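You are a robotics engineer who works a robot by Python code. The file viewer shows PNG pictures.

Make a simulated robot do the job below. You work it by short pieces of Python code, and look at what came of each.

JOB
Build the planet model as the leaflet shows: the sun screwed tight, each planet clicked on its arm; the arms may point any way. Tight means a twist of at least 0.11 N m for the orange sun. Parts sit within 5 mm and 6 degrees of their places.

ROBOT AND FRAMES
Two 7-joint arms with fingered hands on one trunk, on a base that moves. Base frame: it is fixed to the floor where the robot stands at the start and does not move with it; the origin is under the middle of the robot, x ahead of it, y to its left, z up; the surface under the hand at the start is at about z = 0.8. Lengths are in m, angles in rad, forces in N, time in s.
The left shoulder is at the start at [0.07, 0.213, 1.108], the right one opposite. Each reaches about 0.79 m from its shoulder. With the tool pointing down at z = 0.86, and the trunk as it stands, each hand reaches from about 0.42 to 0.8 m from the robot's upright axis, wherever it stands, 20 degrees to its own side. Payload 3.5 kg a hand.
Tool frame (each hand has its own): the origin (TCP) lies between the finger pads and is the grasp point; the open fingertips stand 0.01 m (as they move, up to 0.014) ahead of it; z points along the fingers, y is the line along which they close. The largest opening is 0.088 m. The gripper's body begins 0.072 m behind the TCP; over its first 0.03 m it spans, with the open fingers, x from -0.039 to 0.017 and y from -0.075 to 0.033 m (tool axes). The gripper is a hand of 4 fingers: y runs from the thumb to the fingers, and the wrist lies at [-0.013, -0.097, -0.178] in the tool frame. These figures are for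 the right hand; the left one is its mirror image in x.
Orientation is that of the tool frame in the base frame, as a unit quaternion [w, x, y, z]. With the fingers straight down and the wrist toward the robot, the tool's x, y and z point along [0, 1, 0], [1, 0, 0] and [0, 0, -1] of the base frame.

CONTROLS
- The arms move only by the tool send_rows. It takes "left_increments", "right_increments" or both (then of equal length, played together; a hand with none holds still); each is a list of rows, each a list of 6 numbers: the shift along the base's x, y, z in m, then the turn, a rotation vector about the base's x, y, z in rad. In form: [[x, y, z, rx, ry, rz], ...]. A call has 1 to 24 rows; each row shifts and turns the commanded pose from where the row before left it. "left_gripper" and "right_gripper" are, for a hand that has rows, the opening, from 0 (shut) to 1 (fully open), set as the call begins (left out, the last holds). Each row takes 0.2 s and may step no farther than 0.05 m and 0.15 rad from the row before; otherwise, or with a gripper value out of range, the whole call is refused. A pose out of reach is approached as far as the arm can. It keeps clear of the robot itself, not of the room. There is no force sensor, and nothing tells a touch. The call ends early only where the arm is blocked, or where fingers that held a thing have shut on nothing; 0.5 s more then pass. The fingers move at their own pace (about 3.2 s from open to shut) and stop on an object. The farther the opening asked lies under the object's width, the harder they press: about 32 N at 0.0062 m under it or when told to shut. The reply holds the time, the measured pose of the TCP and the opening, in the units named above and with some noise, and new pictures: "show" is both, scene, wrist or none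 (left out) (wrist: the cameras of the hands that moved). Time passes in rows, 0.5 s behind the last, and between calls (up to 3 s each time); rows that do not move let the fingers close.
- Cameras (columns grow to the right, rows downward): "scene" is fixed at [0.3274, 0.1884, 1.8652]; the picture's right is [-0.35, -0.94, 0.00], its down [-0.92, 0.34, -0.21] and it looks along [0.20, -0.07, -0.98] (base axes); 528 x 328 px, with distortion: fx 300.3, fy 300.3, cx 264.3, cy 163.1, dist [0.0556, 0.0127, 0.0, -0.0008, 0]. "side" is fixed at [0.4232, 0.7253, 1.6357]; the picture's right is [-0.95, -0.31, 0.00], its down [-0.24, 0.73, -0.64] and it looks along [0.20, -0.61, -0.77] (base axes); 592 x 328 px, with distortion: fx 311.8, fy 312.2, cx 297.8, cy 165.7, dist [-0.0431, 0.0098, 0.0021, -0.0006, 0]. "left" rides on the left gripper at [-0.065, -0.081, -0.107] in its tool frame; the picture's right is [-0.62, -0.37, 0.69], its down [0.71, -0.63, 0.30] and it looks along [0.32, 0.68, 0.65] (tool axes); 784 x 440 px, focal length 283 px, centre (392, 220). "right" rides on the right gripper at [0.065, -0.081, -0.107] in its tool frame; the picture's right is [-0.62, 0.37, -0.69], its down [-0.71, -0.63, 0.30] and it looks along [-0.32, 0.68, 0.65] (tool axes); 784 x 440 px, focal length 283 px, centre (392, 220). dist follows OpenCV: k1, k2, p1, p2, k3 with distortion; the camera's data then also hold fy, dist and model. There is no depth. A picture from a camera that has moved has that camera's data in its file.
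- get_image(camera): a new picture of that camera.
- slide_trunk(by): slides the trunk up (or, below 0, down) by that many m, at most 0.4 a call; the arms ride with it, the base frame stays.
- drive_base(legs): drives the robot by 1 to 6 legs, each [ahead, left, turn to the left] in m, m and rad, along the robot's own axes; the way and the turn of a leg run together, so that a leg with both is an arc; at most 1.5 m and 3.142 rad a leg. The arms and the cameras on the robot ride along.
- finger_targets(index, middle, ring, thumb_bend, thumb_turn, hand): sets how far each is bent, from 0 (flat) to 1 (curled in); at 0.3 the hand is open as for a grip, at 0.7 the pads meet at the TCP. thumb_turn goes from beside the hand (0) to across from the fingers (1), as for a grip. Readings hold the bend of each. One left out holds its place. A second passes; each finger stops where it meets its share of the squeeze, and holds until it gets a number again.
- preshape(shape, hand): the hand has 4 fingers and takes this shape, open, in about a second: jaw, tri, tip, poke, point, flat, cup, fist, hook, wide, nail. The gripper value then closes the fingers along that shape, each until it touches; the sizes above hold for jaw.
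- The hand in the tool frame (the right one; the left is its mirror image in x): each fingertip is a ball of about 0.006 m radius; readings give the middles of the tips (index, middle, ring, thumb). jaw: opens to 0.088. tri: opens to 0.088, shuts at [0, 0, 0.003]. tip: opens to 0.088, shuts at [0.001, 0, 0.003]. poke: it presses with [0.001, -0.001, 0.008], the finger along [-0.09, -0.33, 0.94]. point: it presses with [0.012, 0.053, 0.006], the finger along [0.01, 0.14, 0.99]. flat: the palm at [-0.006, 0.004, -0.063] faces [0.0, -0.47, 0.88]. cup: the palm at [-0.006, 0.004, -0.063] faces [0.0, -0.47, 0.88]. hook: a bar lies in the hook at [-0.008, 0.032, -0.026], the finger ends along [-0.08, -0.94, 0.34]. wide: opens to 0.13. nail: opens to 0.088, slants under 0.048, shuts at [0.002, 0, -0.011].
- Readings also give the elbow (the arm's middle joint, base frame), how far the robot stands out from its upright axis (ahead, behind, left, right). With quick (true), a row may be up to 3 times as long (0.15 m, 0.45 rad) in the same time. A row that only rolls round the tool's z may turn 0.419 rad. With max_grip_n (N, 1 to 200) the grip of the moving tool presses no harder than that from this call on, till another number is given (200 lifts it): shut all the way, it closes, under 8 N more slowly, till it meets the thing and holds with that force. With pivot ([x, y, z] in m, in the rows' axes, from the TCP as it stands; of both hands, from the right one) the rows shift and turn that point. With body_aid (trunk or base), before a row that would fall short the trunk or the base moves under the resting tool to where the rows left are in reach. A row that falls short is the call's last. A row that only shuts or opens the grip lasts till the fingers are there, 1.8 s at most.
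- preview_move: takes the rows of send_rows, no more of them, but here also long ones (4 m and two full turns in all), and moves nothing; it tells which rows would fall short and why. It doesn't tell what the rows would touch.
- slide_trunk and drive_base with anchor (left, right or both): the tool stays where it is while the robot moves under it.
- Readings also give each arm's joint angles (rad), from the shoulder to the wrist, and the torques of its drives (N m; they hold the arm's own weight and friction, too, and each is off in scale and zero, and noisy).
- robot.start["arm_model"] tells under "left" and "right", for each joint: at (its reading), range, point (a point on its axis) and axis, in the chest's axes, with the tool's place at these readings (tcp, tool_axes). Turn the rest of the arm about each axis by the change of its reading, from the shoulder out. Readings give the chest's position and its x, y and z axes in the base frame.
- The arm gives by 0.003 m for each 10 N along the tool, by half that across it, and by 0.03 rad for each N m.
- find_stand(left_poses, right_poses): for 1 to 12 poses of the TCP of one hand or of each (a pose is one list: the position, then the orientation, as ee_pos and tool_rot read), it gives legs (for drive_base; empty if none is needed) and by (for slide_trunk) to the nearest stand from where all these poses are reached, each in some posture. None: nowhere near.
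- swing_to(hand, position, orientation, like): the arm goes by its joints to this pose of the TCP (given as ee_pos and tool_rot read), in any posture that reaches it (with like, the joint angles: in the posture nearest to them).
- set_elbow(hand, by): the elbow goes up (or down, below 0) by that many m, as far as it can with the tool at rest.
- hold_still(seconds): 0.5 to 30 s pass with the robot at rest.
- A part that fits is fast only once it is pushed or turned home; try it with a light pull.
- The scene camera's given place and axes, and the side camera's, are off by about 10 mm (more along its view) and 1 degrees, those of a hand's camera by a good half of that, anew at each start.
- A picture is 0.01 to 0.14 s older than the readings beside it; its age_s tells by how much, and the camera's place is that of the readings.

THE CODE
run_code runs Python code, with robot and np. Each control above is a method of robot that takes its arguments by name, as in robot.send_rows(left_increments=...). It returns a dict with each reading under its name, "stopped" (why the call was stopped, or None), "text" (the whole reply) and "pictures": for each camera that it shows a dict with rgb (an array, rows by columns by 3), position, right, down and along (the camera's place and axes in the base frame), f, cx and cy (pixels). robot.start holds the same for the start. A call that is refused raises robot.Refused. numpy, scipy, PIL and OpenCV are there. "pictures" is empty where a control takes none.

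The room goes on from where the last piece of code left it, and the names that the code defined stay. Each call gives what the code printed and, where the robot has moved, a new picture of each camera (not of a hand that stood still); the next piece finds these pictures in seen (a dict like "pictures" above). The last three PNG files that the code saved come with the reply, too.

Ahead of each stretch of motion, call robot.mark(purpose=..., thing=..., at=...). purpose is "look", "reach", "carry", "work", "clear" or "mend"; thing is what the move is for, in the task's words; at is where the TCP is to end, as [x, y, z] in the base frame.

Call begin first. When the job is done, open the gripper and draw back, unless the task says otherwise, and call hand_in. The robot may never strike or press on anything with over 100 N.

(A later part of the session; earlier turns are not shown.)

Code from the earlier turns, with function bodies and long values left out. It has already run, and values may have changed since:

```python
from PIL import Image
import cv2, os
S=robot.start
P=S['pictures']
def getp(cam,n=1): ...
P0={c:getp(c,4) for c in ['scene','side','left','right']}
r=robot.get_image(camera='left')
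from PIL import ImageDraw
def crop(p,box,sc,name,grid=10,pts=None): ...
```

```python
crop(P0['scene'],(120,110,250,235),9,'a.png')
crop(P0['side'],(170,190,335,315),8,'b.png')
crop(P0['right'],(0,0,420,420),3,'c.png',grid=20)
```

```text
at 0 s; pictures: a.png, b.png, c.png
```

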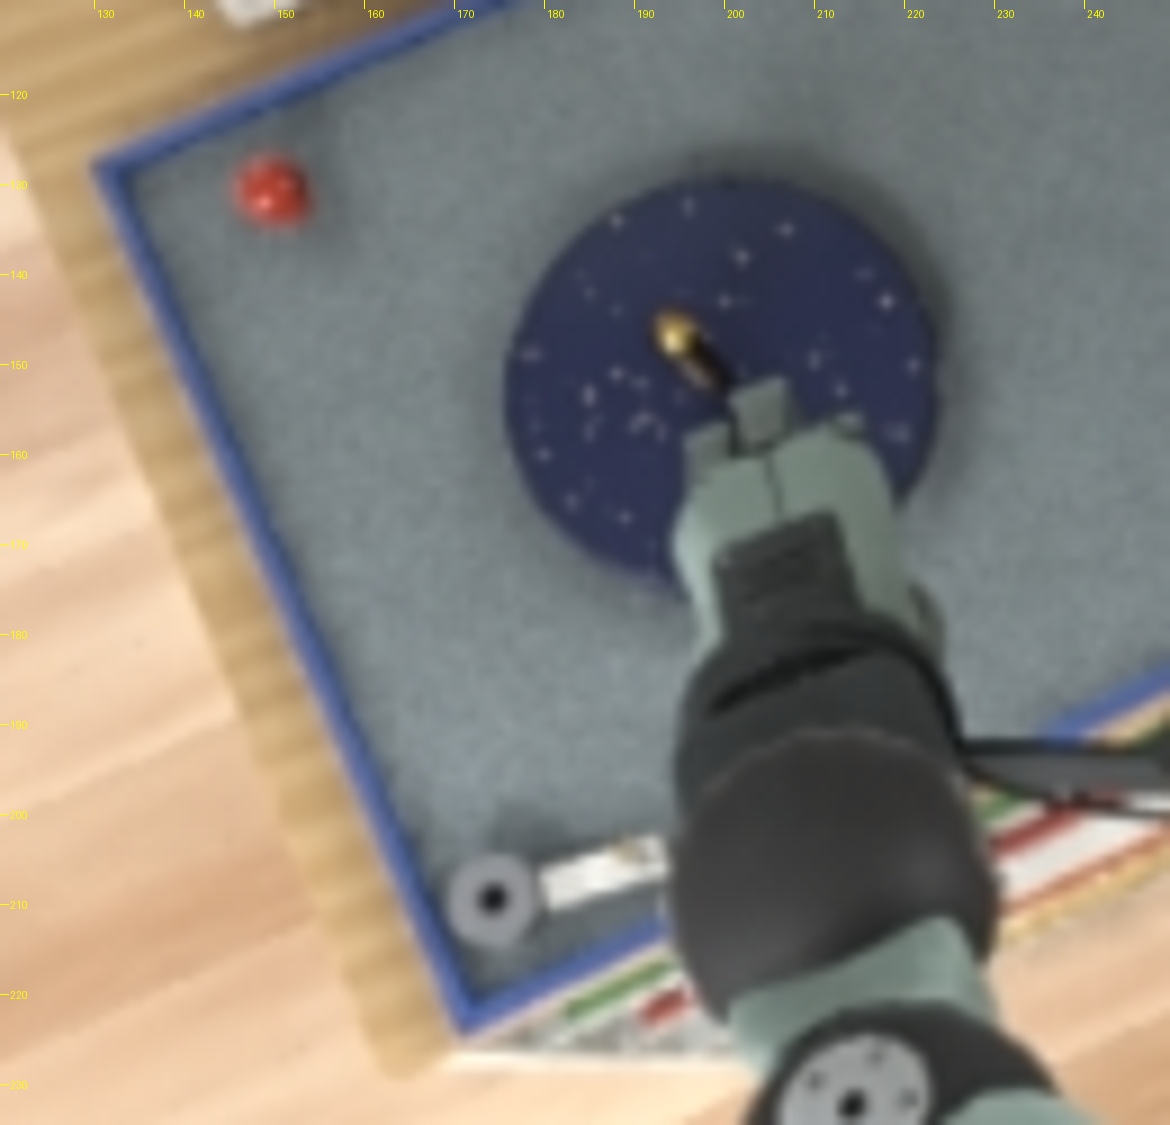

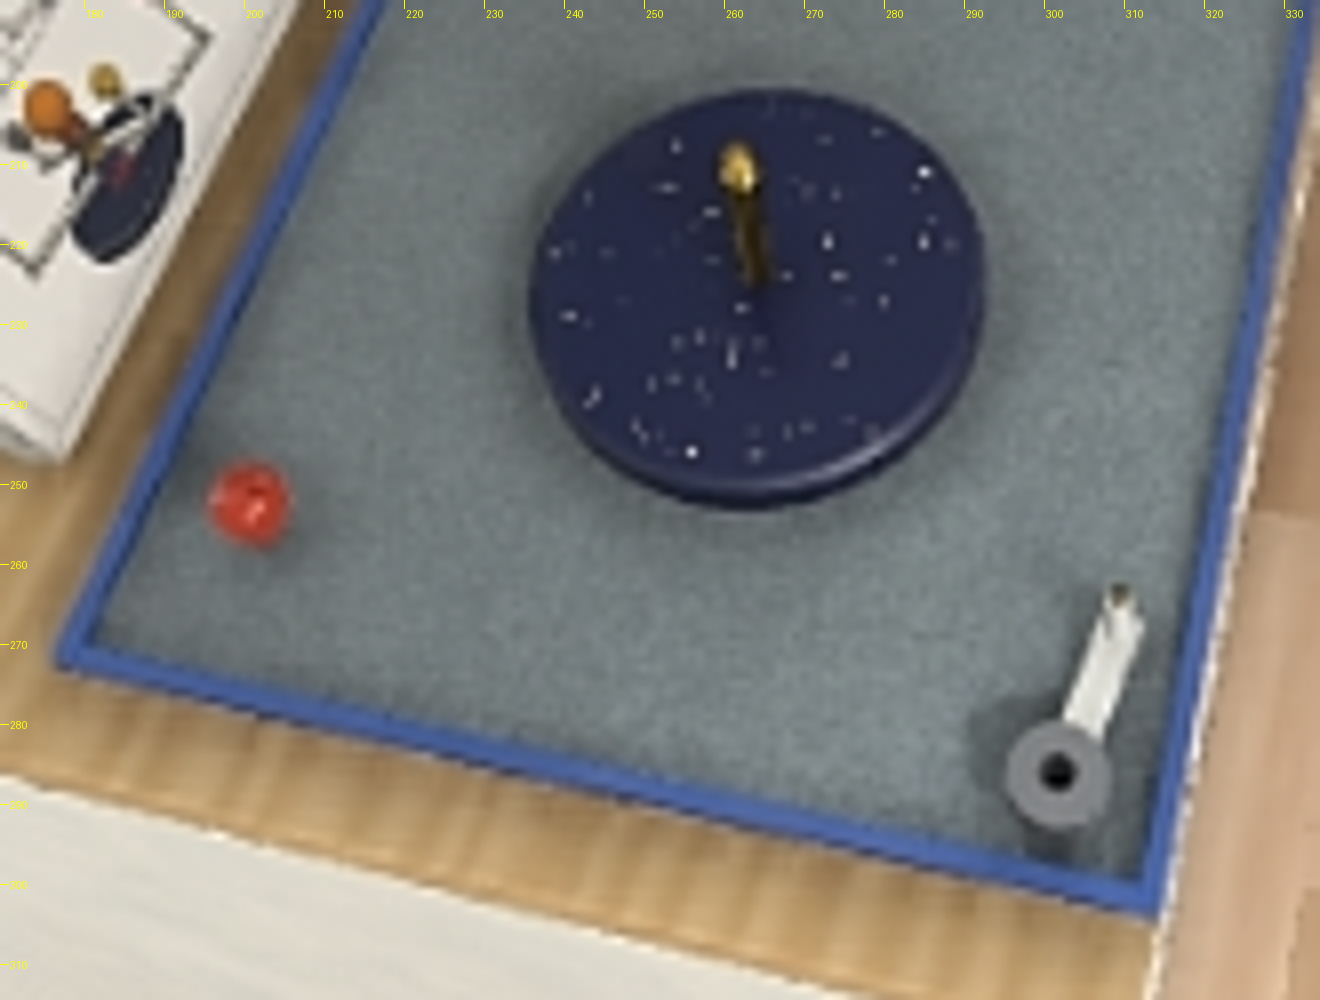

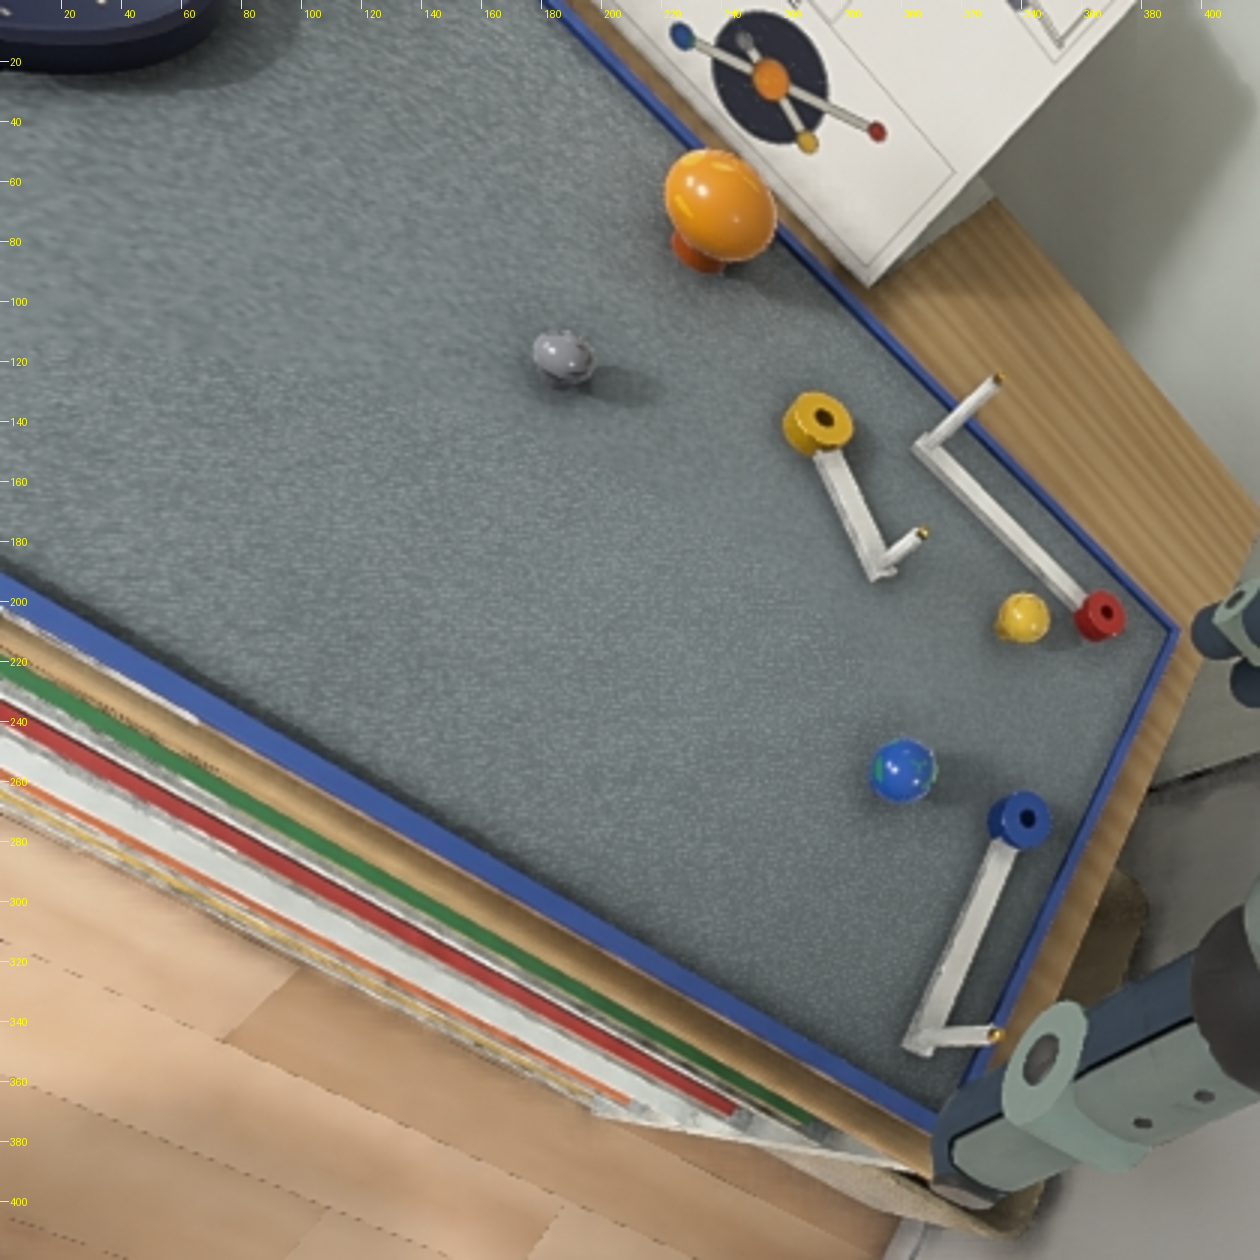

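```python
from scipy.spatial.transform import Rotation as Rot
from scipy.optimize import least_squares
np.set_printoptions(precision=4,suppress=True,linewidth=160)
CAL={c:np.zeros(6) for c in ['scene','side','left','right']}  # error in camera frame: dpos, drot
def camRT(p,c,cal=None):
    e=(cal or CAL)[c]
    R=np.stack([p['right'],p['down'],p['along']],1); U,_,Vt=np.linalg.svd(R); R=U@Vt
    return R@Rot.from_rotvec(e[3:]).as_matrix(), np.array(p['position'])+R@e[:3]
def proj(p,c,X,cal=None):
    R,t=camRT(p,c,cal); Y=(np.atleast_2d(X)-t)@R
    x=Y[:,0]/Y[:,2]; y=Y[:,1]/Y[:,2]
    if 'dist' in p:
        k1,k2,p1,p2,k3=p['dist']; r2=x*x+y*y; k=1+k1*r2+k2*r2*r2+k3*r2**3
        x,y=x*k+2*p1*x*y+p2*(r2+2*x*x), y*k+p1*(r2+2*y*y)+2*p2*x*y
    o=np.stack([p['f']*x+p['cx'],p.get('fy',p['f'])*y+p['cy']],1)
    return o if np.ndim(X)>1 else o[0]
def ray(p,c,uv,cal=None):
    R,t=camRT(p,c,cal)
    K=np.array([[p['f'],0,p['cx']],[0,p.get('fy',p['f']),p['cy']],[0,0,1.]])
    q=cv2.undistortPoints(np.array(uv,float).reshape(-1,1,2),K,np.array(p.get('dist',np.zeros(5)),float)).reshape(-1,2)
    d=np.c_[q,np.ones(len(q))]@R.T; d/=np.linalg.norm(d,axis=1)[:,None]
    return t,(d if np.ndim(uv)>1 else d[0])
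def onz(p,c,uv,z):
    t,d=ray(p,c,uv); return t+d*(z-t[2])/d[2]
VIEWS={c+'0':(c,P0[c]) for c in P0}
OBS={
'right0':dict(yhub=(274.33,138.83),ypin=(307,177.2),rhub=(368.3,203.5),rpin=(332.7,125.3),sun=(240,68.1),gpl=(187.6,118.4),ypl=(341,205.3),bpl=(300.6,256.4),bhub=(342.1,272.4),bpin=(331.2,344.5),cFR=(392.6,209.1)),
'scene0':dict(rhub=(320.1,54.6),rpin=(281.9,61.1),yhub=(274.9,88.9),ypin=(300.25,85.4),bhub=(346.6,89.6),bpin=(372.25,112),sun=(242.5,89.1),gpl=(262,118.75),ypl=(316.1,72.6),bpl=(331.1,104.6),cFR=(328.6,37.4),rpl=(149.6,130.7),post=(194.2,145.9),ghub=(174.2,209.4),gpin=(189.3,204.2),cFL=(129.6,127.6),cNL=(171.1,224.6)),
'side0':dict(rhub=(269.2,101.3),rpin=(254.6,111.9),yhub=(265.7,138.3),ypin=(282.1,118.3),bhub=(309.3,103.6),bpin=(341.4,95.4),sun=(244.6,153.8),gpl=(281.3,159.8),ypl=(280.1,109.7),bpl=(312.5,116.2),cFR=(261.6,91.8),rpl=(200.75,252.25),post=(261.6,208.9),ghub=(301.75,286),gpin=(309.4,263.75),cFL=(176.25,272.9),cNL=(314.1,304.25)),
'left0':dict(yhub=(555.5,49.8),sun=(484.9,96.6),gpl=(555.8,116.2),rpl=(372.7,250.9),post=(417.5,238.1),ghub=(439.1,399.3),gpin=(459.9,382.5),cFL=(354.7,258.7))}
def tri(name):
    A=np.zeros((3,3));b=np.zeros(3)
    for v,o in OBS.items():
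        if name in o:
            c,p=VIEWS[v]; t,d=ray(p,c,o[name]); M=np.eye(3)-np.outer(d,d); A+=M;b+=M@t
    return np.linalg.solve(A,b)
def BA(extra=None,verbose=True):
    global CAL,PT
    names=sorted({n for o in OBS.values() for n in o if sum(n in oo for oo in OBS.values())>1})
    cams=list(CAL)
    x0=np.r_[np.concatenate([CAL[c] for c in cams]),np.concatenate([tri(n) for n in names])]
    def un(x): return {c:x[6*i:6*i+6] for i,c in enumerate(cams)},{n:x[24+3*i:27+3*i] for i,n in enumerate(names)}
    def res(x):
        cal,pt=un(x); r=[]
        for v,o in OBS.items():
            c,p=VIEWS[v]; ns=[n for n in o if n in pt]
            r.append(((proj(p,c,np.array([pt[n] for n in ns]),cal)-np.array([o[n] for n in ns]))/0.35).ravel())
        for c in cams:
            s=1 if c in('scene','side') else .55
            r.append(cal[c]/(s*np.array([.007,.007,.01,.012,.012,.012])))
        if extra: r.append(extra(cal,pt))
        return np.concatenate(r)
    s=least_squares(res,x0,x_scale=0.01); CAL,PT=un(s.x)
    C=np.sqrt(np.diag(np.linalg.inv(s.jac.T@s.jac))); cs,ps=un(C)
    if verbose:
        print('cost',s.cost,len(s.fun)-len(x0))
        for c in cams: print(c,CAL[c],cs[c])
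        for n in names: print(n,PT[n],ps[n])
def ex(cal,pt):
    return np.array([pt['rhub'][2]-pt['yhub'][2],pt['bhub'][2]-pt['yhub'][2],pt['ghub'][2]-pt['yhub'][2],pt['cFR'][2]-pt['cFL'][2],pt['cNL'][2]-pt['cFL'][2]])/0.001
BA(ex)
```

```text
cost 13.362471175303405 60
scene [-0.0078 -0.0012  0.0096 -0.0021 -0.0065  0.0048] [0.0046 0.0048 0.006  0.0048 0.0045 0.004 ]
side [ 0.0017 -0.0005 -0.0135  0.0008  0.0003  0.0083] [0.0049 0.0044 0.0069 0.0034 0.0048 0.0046]
left [ 0.0033 -0.0008 -0.0088  0.0014 -0.0045 -0.0032] [0.0029 0.0029 0.0034 0.0044 0.0041 0.0034]
right [-0.0004 -0.0024  0.005  -0.0037 -0.0034  0.0022] [0.003  0.0032 0.0037 0.0052 0.0043 0.004 ]
bhub [ 0.6905 -0.2566  0.8229] [0.005  0.0053 0.0059]
bpin [ 0.5655 -0.2814  0.8738] [0.0044 0.0059 0.0066]
bpl [ 0.6558 -0.1785  0.8282] [0.0048 0.0046 0.0063]
cFL [0.8392 0.5317 0.809 ] [0.0059 0.0052 0.0062]
cFR [ 0.9175 -0.284   0.8095] [0.007  0.006  0.0063]
cNL [0.456  0.4947 0.8089] [0.0037 0.0046 0.0063]
ghub [0.4985 0.4653 0.8236] [0.0037 0.0044 0.0058]
gpin [0.4944 0.4095 0.845 ] [0.0036 0.004  0.0057]
gpl [0.6958 0.0737 0.8259] [0.0047 0.0033 0.0058]
post [0.6593 0.324  0.9082] [0.0042 0.0035 0.0052]
rhub [ 0.8555 -0.2208  0.823 ] [0.0063 0.0052 0.0059]
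rpin [ 0.8433 -0.0579  0.8989] [0.0058 0.0039 0.0053]
rpl [0.7954 0.4636 0.8256] [0.0054 0.0046 0.0061]
sun [0.8188 0.102  0.8462] [0.0056 0.0034 0.0058]
yhub [ 0.7882 -0.0115  0.8233] [0.0054 0.0037 0.0058]
ypin [ 0.7512 -0.0942  0.8614] [0.0052 0.004  0.0057]
ypl [ 0.791  -0.1763  0.8288] [0.0058 0.0048 0.0061]
at 0 s; pictures: none, as the robot has not moved
```

```python
p=P0['scene']
for uv in [(300,187),(260,203),(340,168),(305,227),(280,250),(350,235),(375,260),(410,172),(470,172),(385,130)]: print(uv,onz(p,'scene',uv,0.0),onz(p,'scene',uv,0.15))
p=P0['side']
for uv in [(385,163),(355,160),(372,270),(400,222)]: print(uv,onz(p,'side',uv,0.0),onz(p,'side',uv,0.15))
# leaflet corners
OBS['scene0'].update(lTL=(90.5,33.5),lBL=(146.5,112.5),lBR=(249,67.5))
OBS['side0'].update(lTL=(87.7,184.5),lBL=(177,247),lBR=(229.5,145))
for n in ['lTL','lBL','lBR']: print(n,tri(n))
for n in ['lTL','lBL','lBR']: OBS['scene0'].pop(n);OBS['side0'].pop(n)
crop(P0['scene'],(150,100,528,328),4,'a.png',grid=20)
crop(P0['side'],(290,0,592,328),4,'b.png',grid=20)
crop(P0['left'],(405,225,465,265),20,'c.png',grid=5)
```

```text
(300, 187) [ 0.4847 -0.0853  0.    ] [ 0.4725 -0.0627  0.15  ]
(260, 203) [0.4806 0.1813 0.    ] [0.4687 0.1824 0.15  ]
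(340, 168) [ 0.5069 -0.3642  0.    ] [ 0.4929 -0.3191  0.15  ]
(305, 227) [ 0.2503 -0.0217  0.    ] [ 0.257  -0.0042  0.15  ]
(280, 250) [0.1801 0.1676 0.    ] [0.1925 0.1697 0.15  ]
(350, 235) [ 0.1138 -0.2541  0.    ] [ 0.1315 -0.2178  0.15  ]
(375, 260) [-0.0643 -0.3304  0.    ] [-0.0322 -0.288   0.15  ]
(410, 172) [ 0.3318 -0.7536  0.    ] [ 0.3319 -0.677   0.15  ]
(470, 172) [ 0.207  -1.0833  0.    ] [ 0.2172 -0.98    0.15  ]
(385, 130) [ 0.6325 -0.7297  0.    ] [ 0.6083 -0.655   0.15  ]
(385, 163) [ 0.2783 -0.7819  0.    ] [ 0.2911 -0.644   0.15  ]
(355, 160) [ 0.4828 -0.7457  0.    ] [ 0.477 -0.611  0.15 ]
(372, 270) [0.242  0.0009 0.    ] [0.2581 0.0675 0.15  ]
(400, 222) [ 0.1292 -0.3426  0.    ] [ 0.1556 -0.2446  0.15  ]
lTL [1.0294 0.4735 1.0619]
lBL [0.8809 0.4618 0.7993]
lBR [0.913  0.0449 0.8048]
at 0 s; pictures: a.png, b.png, c.png
```

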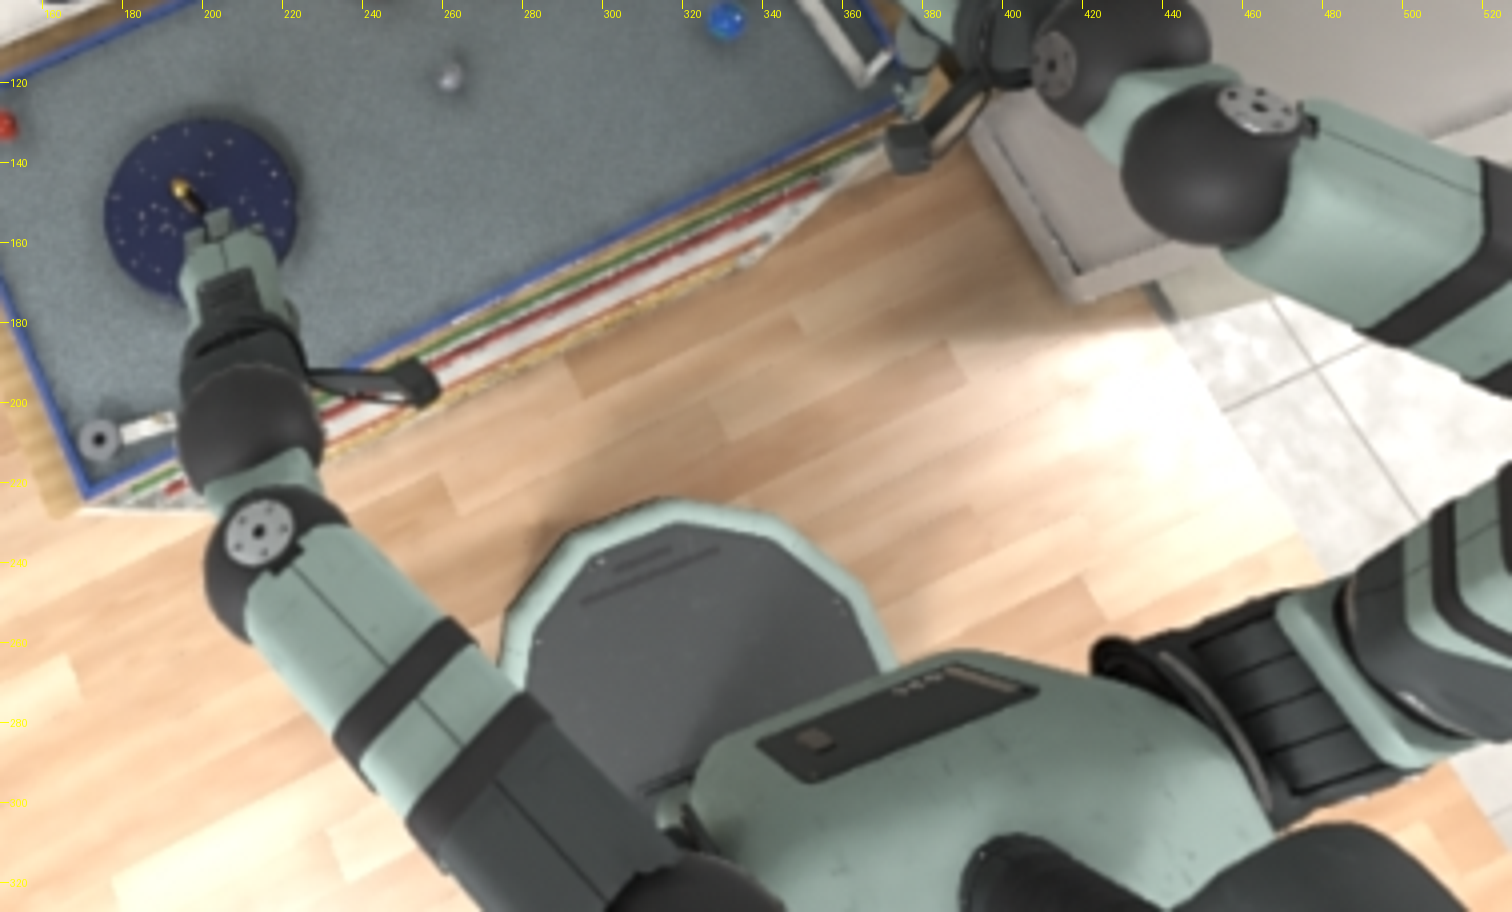

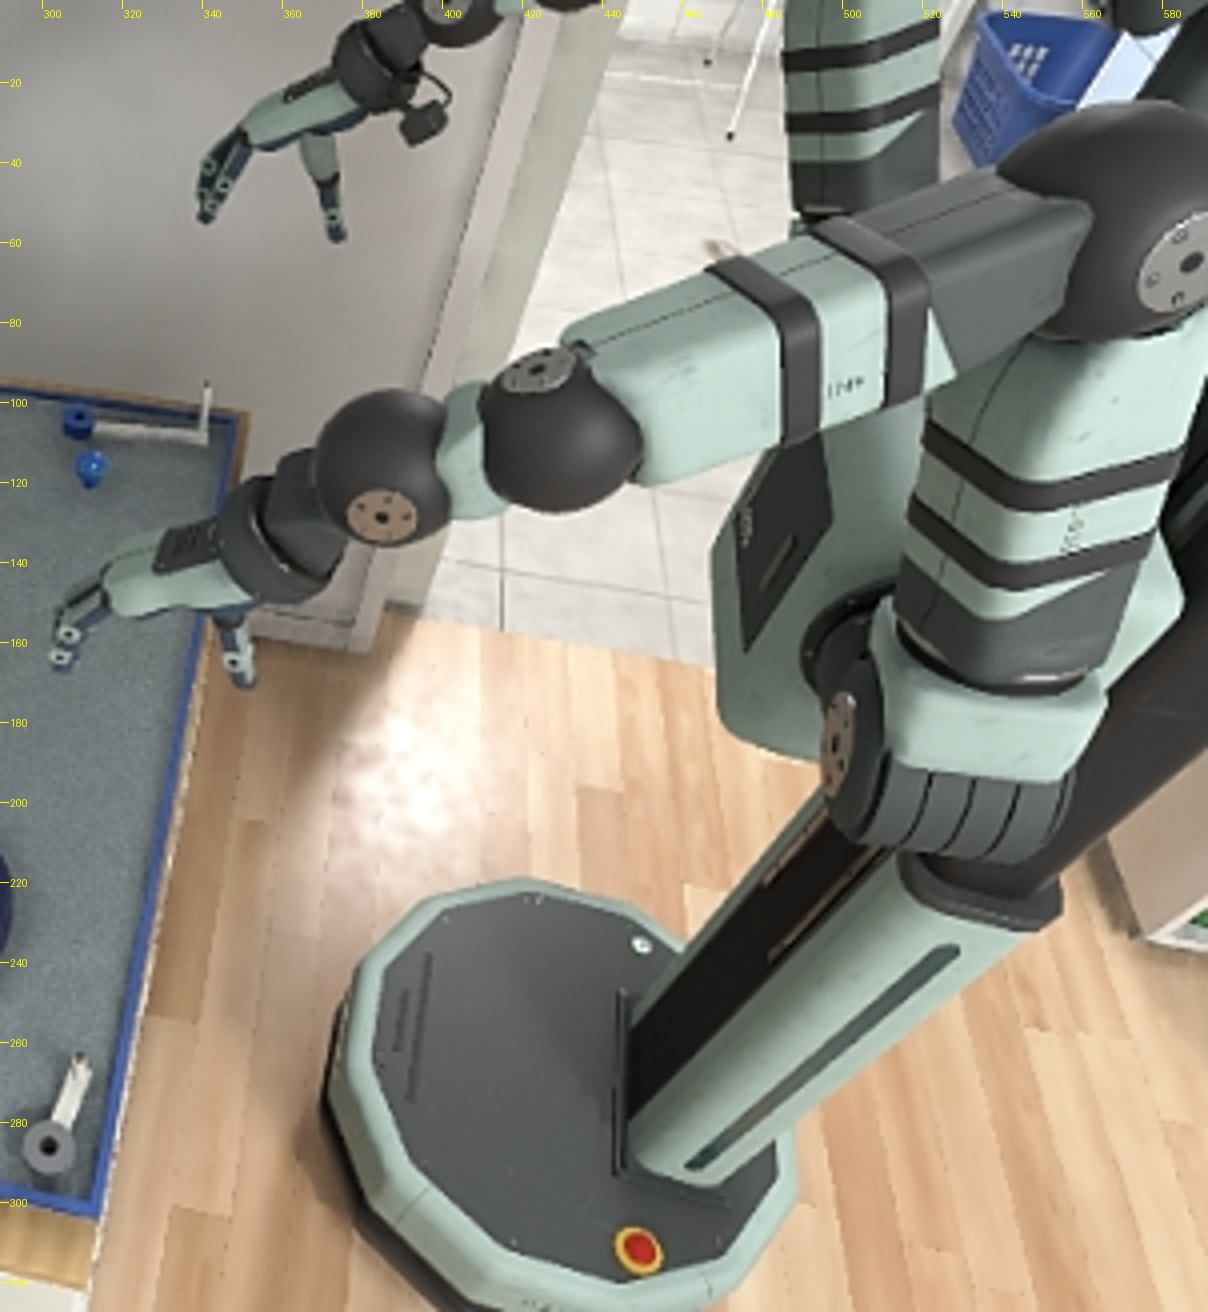

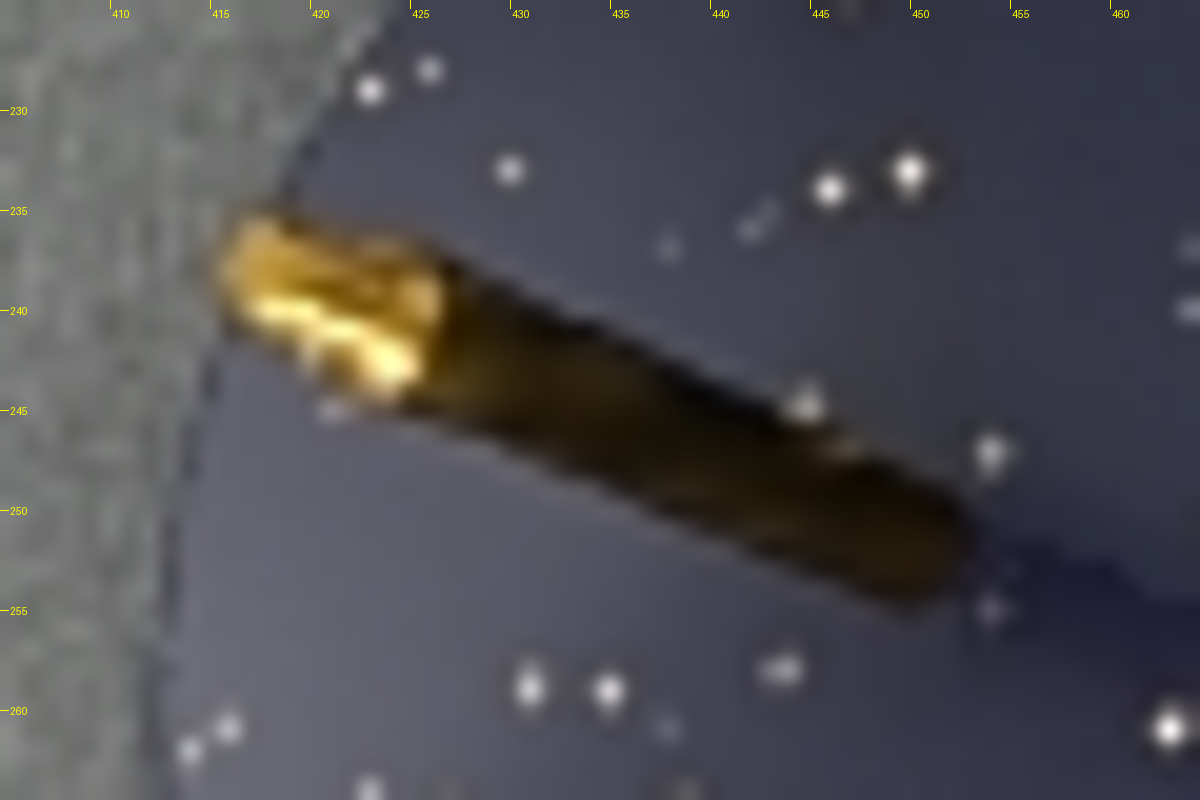

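```python
AM=S['arm_model']
R0=np.array([[0,1,0],[1,0,0],[0,0,-1.]]).T
def Rz(a): return Rot.from_rotvec([0,0,np.radians(a)]).as_matrix()
def Rt(yaw,pitch=0,roll=0): # pitch about tool x, roll about tool y
    return Rz(yaw)@R0@Rot.from_rotvec([0,np.radians(roll),0]).as_matrix()@Rot.from_rotvec([np.radians(pitch),0,0]).as_matrix()
def q2R(q): return Rot.from_quat([q[1],q[2],q[3],q[0]]).as_matrix()
def R2q(R): q=Rot.from_matrix(R).as_quat(); return [q[3],q[0],q[1],q[2]]
def rod(a,t):
    K=np.array([[0,-a[2],a[1]],[a[2],0,-a[0]],[-a[1],a[0],0]]); return np.eye(3)+np.sin(t)*K+(1-np.cos(t))*K@K
def fk(h,q):
    m=AM[h]; R=np.eye(3); t=np.zeros(3); pts=[]
    for i in range(7):
        a=np.array(m['axis'][i]); a/=np.linalg.norm(a); p=np.array(m['point'][i]); pts.append(R@p+t)
        Ri=rod(a,q[i]-m['at'][i]); t=t+R@(p-Ri@p); R=R@Ri
    return R@np.array(m['tcp'])+t, R@np.array(m['tool_axes']).T, pts
def ik(h,p,R,stand,q0=None):
    Rs=Rz(stand[3]) if len(stand)>3 else np.eye(3)
    pc=Rs.T@(np.array(p)-stand[:3]); Rc=Rs.T@R
    rg=np.array(AM[h]['range']); mid=rg.mean(1); hw=(rg[:,1]-rg[:,0])/2
    q0=np.clip(np.array(AM[h]['at']) if q0 is None else q0,rg[:,0]+.021,rg[:,1]-.021)
    def f(q):
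        a,b,_=fk(h,q); return np.r_[(a-pc)*1000,Rot.from_matrix(b@Rc.T).as_rotvec()*200,0.3*(q-q0),0.5*((q-mid)/hw)**4]
    s=least_squares(f,q0,bounds=(rg[:,0]+.02,rg[:,1]-.02),max_nfev=60)
    return s.x,np.linalg.norm(s.fun[:6]),Rs@fk(h,s.x)[2][3]+stand[:3]
def yawrange(h,p,stand):
    best=None
    for y0 in [0,20,-20,40,-40]:
        q,e,_=ik(h,p,Rt(y0),stand)
        if e<1: best=(y0,q);break
    if best is None: return None
    out=[]
    for sg in (-1,1):
        y,q=best
        while abs(y)<200:
            q2,e,_=ik(h,p,Rt(y+sg*10),stand,q)
            if e>1: break
            y+=sg*10;q=q2
        out.append(y)
    return out
import time;t0=time.time()
for stand in [np.array([.14,.08,1.108])]:
  for h,ns in [('right',['rhub','bhub','yhub','sun','gpl','ypl','bpl','post']),('left',['ghub','rpl','sun','gpl','yhub','post'])]:
    for n in ns: print(stand,h,n,yawrange(h,PT[n],stand))
print(time.time()-t0)
```

```text
[0.14  0.08  1.108] right rhub [-50, 20]
[0.14  0.08  1.108] right bhub [-160, 120]
[0.14  0.08  1.108] right yhub [-40, 80]
[0.14  0.08  1.108] right sun [0, 50]
[0.14  0.08  1.108] right gpl [-40, 130]
[0.14  0.08  1.108] right ypl [-90, 70]
[0.14  0.08  1.108] right bpl [-200, 200]
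[0.14  0.08  1.108] right post None
[0.14  0.08  1.108] left ghub [-180, 200]
[0.14  0.08  1.108] left rpl [-40, 90]
[0.14  0.08  1.108] left sun [-60, 20]
[0.14  0.08  1.108] left gpl [-130, 40]
[0.14  0.08  1.108] left yhub [-40, 10]
[0.14  0.08  1.108] left post [-200, 200]
14.771305322647095
at 0 s; pictures: none, as the robot has not moved
```

```python
def yawrange(h,p,stand,lim=130):
    best=None
    for y0 in [0,30,-30,60,-60]:
        q,e,_=ik(h,p,Rt(y0),stand)
        if e<1: best=(y0,q);break
    if best is None: return None
    out=[]
    for sg in (-1,1):
        y,q=best
        while abs(y)<lim:
            q2,e,_=ik(h,p,Rt(y+sg*10),stand,q)
            if e>1: break
            y+=sg*10;q=q2
        out.append(y)
    return out
t0=time.time()
pl=np.array([.659,.324,.835]); ph=np.array([.659,.324,.94])
for stand in [(.15,.08,1.108,0),(.15,.14,1.108,0),(.15,.08,1.108,10),(.15,.08,1.108,20),(.15,.12,1.108,15),(.15,.08,1.03,10),(.15,.14,1.03,0),(.15,.14,1.03,15)]:
    stand=np.array(stand)
    print(stand,'R: rhub',yawrange('right',PT['rhub'],stand),'postlo',yawrange('right',pl,stand),'posthi',yawrange('right',ph,stand),'L: sun',yawrange('left',PT['sun'],stand),'rpl',yawrange('left',PT['rpl'],stand))
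print(time.time()-t0)
```

```text
[0.15  0.08  1.108 0.   ] R: rhub [-60, 30] postlo None posthi None L: sun [-60, 20] rpl [-50, 90]
[0.15  0.14  1.108 0.   ] R: rhub [-60, 10] postlo [0, 100] posthi [20, 110] L: sun [-60, 0] rpl [-60, 100]
[ 0.15   0.08   1.108 10.   ] R: rhub [-80, 50] postlo [0, 110] posthi [20, 120] L: sun [-30, -20] rpl [-30, 70]
[ 0.15   0.08   1.108 20.   ] R: rhub [-100, 60] postlo [-10, 130] posthi [0, 130] L: sun None rpl [10, 40]
[ 0.15   0.12   1.108 15.   ] R: rhub [-90, 50] postlo [-10, 130] posthi [-10, 130] L: sun None rpl [-20, 60]
[ 0.15  0.08  1.03 10.  ] R: rhub [-90, 50] postlo [20, 120] posthi [20, 110] L: sun [-40, -10] rpl [-30, 80]
[0.15 0.14 1.03 0.  ] R: rhub [-60, 20] postlo [20, 110] posthi [20, 110] L: sun [-60, 0] rpl [-60, 100]
[ 0.15  0.14  1.03 15.  ] R: rhub [-90, 50] postlo [-10, 130] posthi [-10, 130] L: sun None rpl [-30, 70]
33.41325378417969
at 0 s; pictures: none, as the robot has not moved
```

```python
def zon(p,c,uv,xy):
    t,d=ray(p,c,uv); s=((np.array(xy)-t[:2])@d[:2])/(d[:2]@d[:2]); X=t+s*d; return X
print('post foot',zon(P0['left'],'left',(450,251.5),PT['post'][:2]),'shoulder',zon(P0['left'],'left',(423.5,240.6),PT['post'][:2]))
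print('mat at yhub', zon(P0['left'],'left',(558,57.5),PT['yhub'][:2]))
st=np.array([.15,.14,0]);hd=5
def tr(p,yaw,dz=0): return list(Rz(-hd)@(np.array(p)+[0,0,dz]-st)+[.003,0,0])+R2q(Rt(yaw-hd))
post=PT['post']
def pin(r,a): return np.array([post[0]+r*np.cos(np.radians(a)),post[1]+r*np.sin(np.radians(a)),.935])
rp=[tr(PT['rhub'],4,-.008),tr(PT['rhub'],4,.08),tr(pl,40),tr(ph,40),tr(PT['bhub'],-60),tr(PT['yhub'],-20),tr(ph,75),tr(PT['gpl'],20),tr(PT['ypl'],20),tr(PT['bpl'],20),tr(pin(.127,-70),30),tr(pin(.091,-15),40)]
lp=[tr(PT['ghub'],-4),tr(ph,-60),tr(PT['sun'],-30),tr(PT['sun'],-30,.08),tr(ph,90),tr(ph,-120),tr(PT['rpl'],0),tr(pin(.163,130),0)]
r=robot.find_stand(left_poses=lp,right_poses=rp); print(r['text'])
```

```text
post foot [0.6595 0.3237 0.8246] shoulder [0.6593 0.324  0.8946]
mat at yhub [ 0.7888 -0.0105  0.8068]
legs: [[0.15, -0.075, 0.0], [0.0, 0.0, 0.262]]
by: 0.1
at 0 s; pictures: scene, side
```

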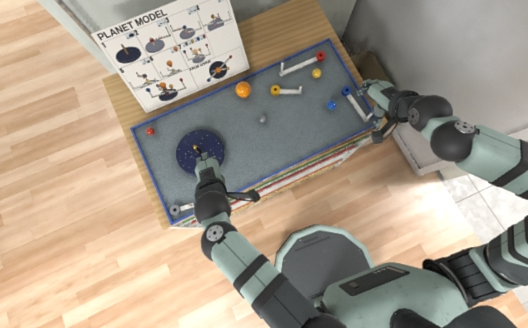

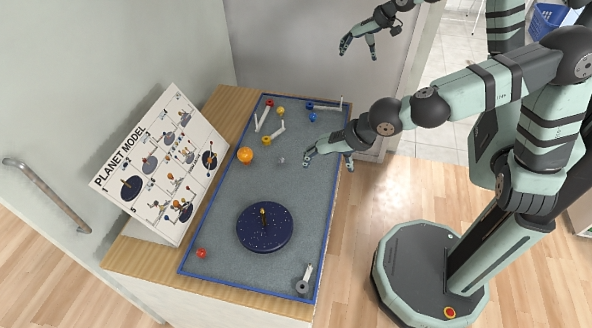

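```python
t0=time.time()
for i,p_ in enumerate(rp): print('R',i,np.round(p_[:3],3),robot.find_stand(right_poses=[p_])['text'].replace('\n',' '))
for i,p_ in enumerate(lp): print('L',i,np.round(p_[:3],3),robot.find_stand(left_poses=[p_])['text'].replace('\n',' '))
print(time.time()-t0)
```

```text
R 0 [ 0.674 -0.421  0.815] legs: [[0.075, -0.075, 0.0]] by: 0.0
R 1 [ 0.674 -0.421  0.903] legs: [[0.075, -0.075, 0.0]] by: 0.0
R 2 [0.526 0.139 0.835] legs: [[0.0, 0.075, 0.0]] by: 0.0
R 3 [0.526 0.139 0.94 ] legs: [] by: 0.0
R 4 [ 0.507 -0.442  0.823] legs: [] by: 0.0
R 5 [ 0.626 -0.207  0.823] legs: [] by: 0.0
R 6 [0.526 0.139 0.94 ] legs: [[0.075, 0.0, 0.0]] by: 0.0
R 7 [ 0.541 -0.114  0.826] legs: [] by: 0.0
R 8 [ 0.614 -0.371  0.829] legs: [[0.075, 0.0, 0.0]] by: 0.0
R 9 [ 0.479 -0.361  0.828] legs: [] by: 0.0
R 10 [0.559 0.016 0.935] legs: [] by: 0.0
R 11 [0.612 0.108 0.935] legs: [[0.075, 0.0, 0.0]] by: 0.0
L 0 [0.378 0.294 0.824] legs: [] by: 0.0
L 1 [0.526 0.139 0.94 ] legs: [] by: 0.0
L 2 [ 0.666 -0.096  0.846] legs: [[0.15, 0.0, 0.0]] by: 0.0
L 3 [ 0.666 -0.096  0.926] legs: [[0.15, 0.0, 0.0]] by: 0.0
L 4 [0.526 0.139 0.94 ] legs: [] by: 0.0
L 5 [0.526 0.139 0.94 ] legs: [[0.075, 0.0, 0.0]] by: 0.0
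L 6 [0.674 0.266 0.826] legs: [[0.075, 0.0, 0.0]] by: 0.0
L 7 [0.433 0.272 0.935] legs: [] by: 0.0
6.240478038787842
at 0 s; pictures: scene, side
```

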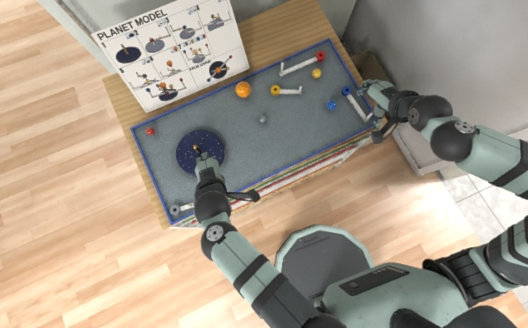

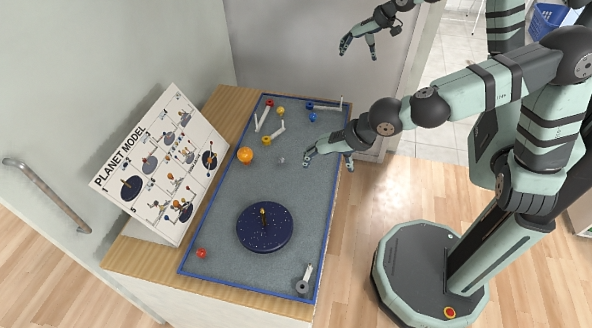

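```python
def prev(h,poses,start=None):
    p=np.array(S[h+'_ee_pos']);R=q2R(S[h+'_tool_rot'])
    if start is not None: p,R=start
    rows=[]
    for q in poses:
        p2=np.array(q[:3]);R2=q2R(q[3:]); rows.append([float(v) for v in np.r_[p2-p,Rot.from_matrix(R2@R.T).as_rotvec()]]); p,R=p2,R2
    try: return robot.preview_move(**{h+'_increments':rows})['text']
    except robot.Refused as e: return 'REF '+str(e)
print(prev('right',[rp[1],rp[0],rp[1],rp[3],rp[2]]))
print(prev('right',[rp[3],rp[2]]))
print(prev('right',[rp[6],rp[11]]))
print(prev('left',[lp[3],lp[2]]))
print(prev('left',[lp[6]]))
```

```text
every row is in reach
right fingertips at the last pose, as now bent (base frame): [[0.562, 0.172, 0.834], [0.571, 0.161, 0.833], [0.579, 0.149, 0.836], [0.484, 0.111, 0.835]]
every row is in reach
right fingertips at the last pose, as now bent (base frame): [[0.562, 0.172, 0.834], [0.571, 0.161, 0.833], [0.579, 0.149, 0.836], [0.484, 0.111, 0.835]]
every row is in reach
right fingertips at the last pose, as now bent (base frame): [[0.648, 0.14, 0.934], [0.657, 0.129, 0.933], [0.665, 0.118, 0.936], [0.569, 0.08, 0.935]]
every row is in reach
left fingertips at the last pose, as now bent (base frame): [[0.702, -0.128, 0.844], [0.711, -0.117, 0.843], [0.719, -0.106, 0.846], [0.624, -0.067, 0.845]]
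every row is in reach
left fingertips at the last pose, as now bent (base frame): [[0.721, 0.257, 0.824], [0.723, 0.271, 0.823], [0.725, 0.285, 0.826], [0.623, 0.271, 0.825]]
at 0 s; pictures: scene, side
```

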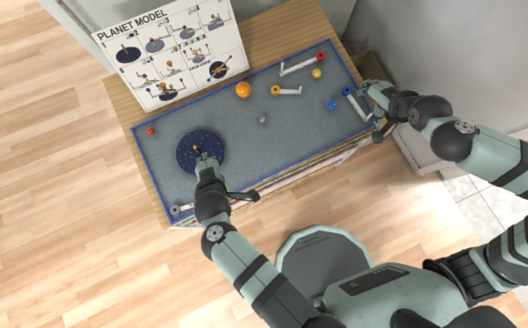

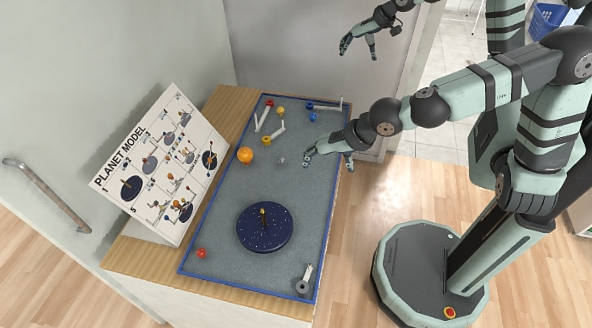

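```python
LOG=[]
def rep(r,hs=('left','right')):
    global LAST
    LAST=r; LOG.append({k:v for k,v in r.items() if k not in('pictures','text')})
    print('t',r['t'],'stopped',r['stopped'],'base',r['robot x, y, heading'],'chest',r['chest position'])
    for h in hs:
        R=q2R(r[h+'_tool_rot']); yaw=np.degrees(np.arctan2(R[1,1],R[0,1]))
        print(h,r[h+'_ee_pos'],'yaw %.2f'%yaw,'z',R[:,2],'open',r[h+'_opening'],r[h+'_shape'],r[h+'_bend'])
        print('   tips',r[h+'_fingertips']); print('   q',r[h+'_joint angles'],'tau',r[h+'_joint torques'],'elbow',r[h+'_elbow'])
robot.mark(purpose='reach',thing='red arm',at=[0.8555,-0.2208,0.822])
th=np.radians(5); d=Rz(-2.5)@np.array([.162,.14,0])
r=robot.drive_base(legs=[[float(d[0]),float(d[1]),float(th)]]); rep(r)
P1={c:getp(c,4) for c in ['scene','side','left','right']}
```

```text
t 2.3 stopped None base [0.1618, 0.1413, 0.084] chest [0.1649, 0.1395, 1.1078]
left [0.633, 0.4466, 1.0974] yaw 4.94 z [-0.0014 -0.0015 -1.    ] open 0.0873 jaw [0.3, 0.3, 0.3, 0.3, 0.97]
   tips [[-0.0051, 0.0486, 0.0025], [0.009, 0.0506, 0.0021], [0.0229, 0.0502, 0.0006], [0.0, -0.0499, 0.0008]]
   q [2.967, -0.148, -0.424, 1.967, -0.44, -0.389, -0.021] tau [7.91, -0.39, -1.92, -5.66, 0.05, 0.54, -0.12] elbow [0.2936, 0.333, 1.3944]
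right [0.6862, 0.0368, 1.1435] yaw 4.94 z [-0.0028 -0.0001 -1.    ] open 0.0876 jaw [0.3, 0.3, 0.3, 0.3, 0.97]
   tips [[0.0047, 0.0495, 0.002], [-0.0086, 0.0502, 0.0025], [-0.0228, 0.0502, 0.0005], [0.0006, -0.0498, 0.0004]]
   q [2.824, 0.351, 0.728, 1.759, 0.878, -0.45, -0.246] tau [9.88, -0.28, 3.01, -5.2, -0.12, 0.45, 0.07] elbow [0.3675, -0.1404, 1.3697]
at 2 s; pictures: scene, right, left, side
```

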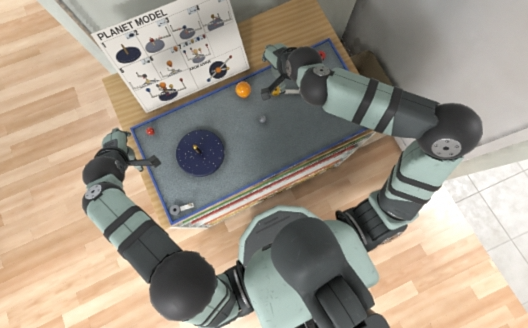

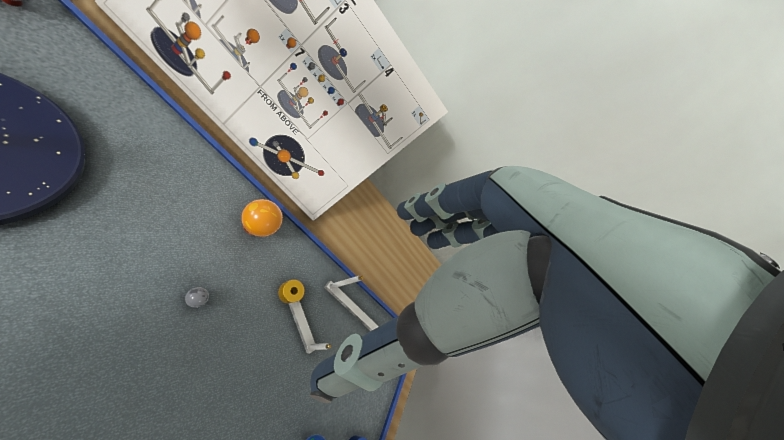

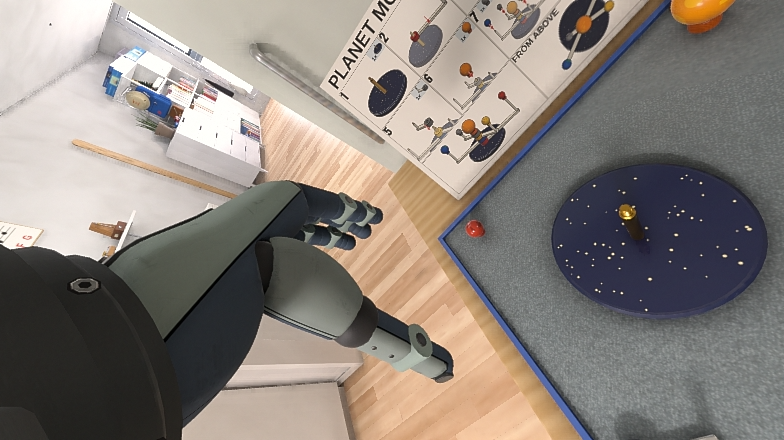

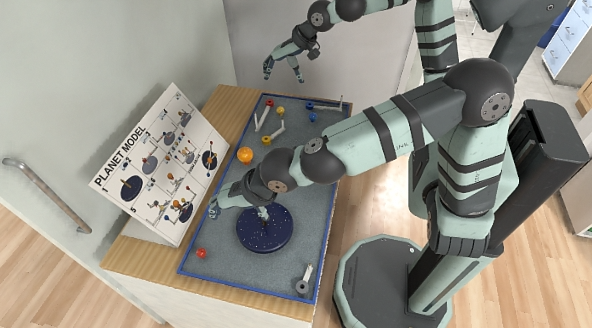

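```python
from scipy.ndimage import map_coordinates, gaussian_filter1d
def edges(p,uv,nrm,w=2.5,sign=None):
    s=np.arange(-w-1,w+1.01,.2); im=p['rgb'].astype(float)
    U=uv[:,None,:]+s[None,:,None]*nrm[:,None,:]
    pr=np.stack([map_coordinates(im[...,k],[U[...,1],U[...,0]],order=1,mode='nearest') for k in range(3)],-1)
    G=gaussian_filter1d(pr,2.5,axis=1,order=1)/.2
    g=np.linalg.norm(G,axis=2) if sign is None else np.maximum(G@np.array(sign,float),0)
    g[:,:5]=0;g[:,-5:]=0
    i=g.argmax(1); st=g.max(1); e=uv+s[i][:,None]*nrm
    ok=(i>5)&(i<len(s)-6)&(e[:,0]>1)&(e[:,1]>1)&(e[:,0]<im.shape[1]-2)&(e[:,1]<im.shape[0]-2)
    return e,st*ok
def normals(uv):
    tg=np.roll(uv,-1,0)-np.roll(uv,1,0); n=np.c_[tg[:,1],-tg[:,0]]; n/=np.linalg.norm(n,axis=1)[:,None]
    return n*np.sign(((uv-uv.mean(0))*n).sum())
TH=np.linspace(0,2*np.pi,72,endpoint=False)
def cone(d,a):
    u=np.cross(d,[0,0,1.]);u/=np.linalg.norm(u);v=np.cross(d,u)
    return np.cos(a)*d+np.sin(a)*(np.cos(TH)[:,None]*u+np.sin(TH)[:,None]*v)
def fitsph(p,c,uv0,a0,w=3,sign=None,mask=None,thr=6):
    t,d=ray(p,c,uv0);a=a0
    for ww in (w,2,1.5):
        uv=proj(p,c,t+cone(d,a)); e,st=edges(p,uv,normals(uv),ww,sign); ok=st>thr
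        if mask: ok&=mask(e)
        e=e[ok]; _,D=ray(p,c,e)
        s=least_squares(lambda x:(np.arccos(D@ray(p,c,x[:2])[1])-x[2])*p['f'],np.r_[proj(p,c,t+d),a],loss='cauchy',f_scale=.4,x_scale=[1,1,.003],diff_step=1e-5)
        d=ray(p,c,s.x[:2])[1];a=s.x[2]
    return dict(uv=s.x[:2],a=a,d=d,t=t,e=e[abs(s.fun)<.8],n=int((abs(s.fun)<.8).sum()),rms=np.median(abs(s.fun)))
def circ(X,r,ax=None):
    C=r*np.c_[np.cos(TH),np.sin(TH),0*TH]
    if ax is not None: C=C@Rot.align_vectors([ax],[[0,0,1]])[0].as_matrix().T
    return np.array(X)+C
def fitcirc(p,c,X0,r0,w=2.5,sign=None,mask=None,thr=6,fixr=False):
    X=np.array(X0,float);r=r0
    for ww in (w,min(w,2),min(w,1.5)):
        uv=proj(p,c,circ(X,r)); e,st=edges(p,uv,normals(uv),ww,sign); ok=st>thr
        if mask: ok&=mask(e)
        e=e[ok]; t,D=ray(p,c,e); Q=t+D*((X[2]-t[2])/D[:,2])[:,None]; k=p['f']/np.linalg.norm(X-t)
        s=least_squares(lambda x:(np.linalg.norm(Q[:,:2]-x[:2],axis=1)-(r0 if fixr else x[2]))*k,np.r_[X[:2],r],loss='cauchy',f_scale=.4,x_scale=.001)
        X[:2]=s.x[:2];r=r0 if fixr else s.x[2]
    return dict(uv=proj(p,c,X),X=X,r=r,e=e[abs(s.fun)<.8],n=int((abs(s.fun)<.8).sum()),rms=np.median(abs(s.fun)))
VIEWS['right1']=('right',P1['right']);VIEWS['left1']=('left',P1['left'])
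for v in ['right1','left1']:
    c,p=VIEWS[v]; print(v,{n:tuple(np.round(proj(p,c,X),1)) for n,X in PT.items() if 0<proj(p,c,X)[0]<784 and 0<proj(p,c,X)[1]<440})
RAD=dict(sun=.027,gpl=.0135,ypl=.017,bpl=.017,rpl=.014)
for v,o in OBS.items():
    c,p=VIEWS[v]
    for n in o:
        if n in RAD:
            dist=np.linalg.norm(PT[n]-camRT(p,c)[1]); f=fitsph(p,c,o[n],RAD[n]/dist,2)
            print(v,n,o[n],f['uv'],'r %.4f'%(np.sin(f['a'])*dist),f['n'],round(f['rms'],2))
        if n.endswith('hub') and c in('left','right'):
            f=fitcirc(p,c,onz(p,c,o[n],PT[n][2]),.006,1.5,sign=[1,1,1]); print(v,n,o[n],f['uv'],f['r'],f['n'])
crop(P1['right'],(170,180,400,370),6,'a.png')
crop(P1['left'],(420,150,784,330),4,'b.png')
```

```text
right1 {'cFR': (np.float64(417.1), np.float64(334.0)), 'gpl': (np.float64(198.0), np.float64(296.1)), 'rhub': (np.float64(392.0), np.float64(339.7)), 'rpin': (np.float64(360.6), np.float64(276.8)), 'sun': (np.float64(262.6), np.float64(217.1)), 'yhub': (np.float64(294.2), np.float64(289.1)), 'ypin': (np.float64(328.1), np.float64(344.5)), 'ypl': (np.float64(362.8), np.float64(355.5))}
left1 {'cFL': (np.float64(437.2), np.float64(236.9)), 'post': (np.float64(623.2), np.float64(206.4)), 'rpl': (np.float64(473.3), np.float64(227.0))}
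right0 yhub (274.33, 138.83) [274.3929 138.9039] 0.005548967686825689 72
right0 rhub (368.3, 203.5) [368.551  203.5955] 0.005380269594535916 72
right0 sun (240, 68.1) [240.3255  68.5229] r 0.0273 68 0.08
right0 gpl (187.6, 118.4) [187.3569 119.1548] r 0.0116 56 0.26
right0 ypl (341, 205.3) [341.1479 205.4039] r 0.0160 66 0.11
right0 bpl (300.6, 256.4) [301.1479 256.5956] r 0.0163 56 0.45
right0 bhub (342.1, 272.4) [342.1007 272.3617] 0.00547297608913084 72
scene0 sun (242.5, 89.1) [242.6594  88.8799] r 0.0272 72 0.1
scene0 gpl (262, 118.75) [261.811  118.2688] r 0.0109 46 0.2
scene0 ypl (316.1, 72.6) [316.1438  72.6473] r 0.0157 72 0.09
scene0 bpl (331.1, 104.6) [330.754  104.8051] r 0.0147 65 0.16
scene0 rpl (149.6, 130.7) [150.1094 130.8989] r 0.0123 61 0.11
side0 sun (244.6, 153.8) [244.5217 153.945 ] r 0.0270 72 0.1
side0 gpl (281.3, 159.8) [282.151  159.5362] r 0.0071 56 0.33
side0 ypl (280.1, 109.7) [280.0096 109.6909] r 0.0146 59 0.1
side0 bpl (312.5, 116.2) [312.341  116.4368] r 0.0164 58 0.27
side0 rpl (200.75, 252.25) [200.7186 252.3052] r 0.0129 69 0.17
left0 yhub (555.5, 49.8) [555.4898  49.9508] 0.0058223729314752165 72
left0 sun (484.9, 96.6) [484.996   96.8652] r 0.0269 66 0.23
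left0 gpl (555.8, 116.2) [556.0353 115.6822] r 0.0109 60 0.26
left0 rpl (372.7, 250.9) [372.1086 250.7173] r 0.0132 55 0.27
left0 ghub (439.1, 399.3) [439.0507 399.3716] 0.005806238452032012 72
at 2 s; pictures: a.png, b.png
```

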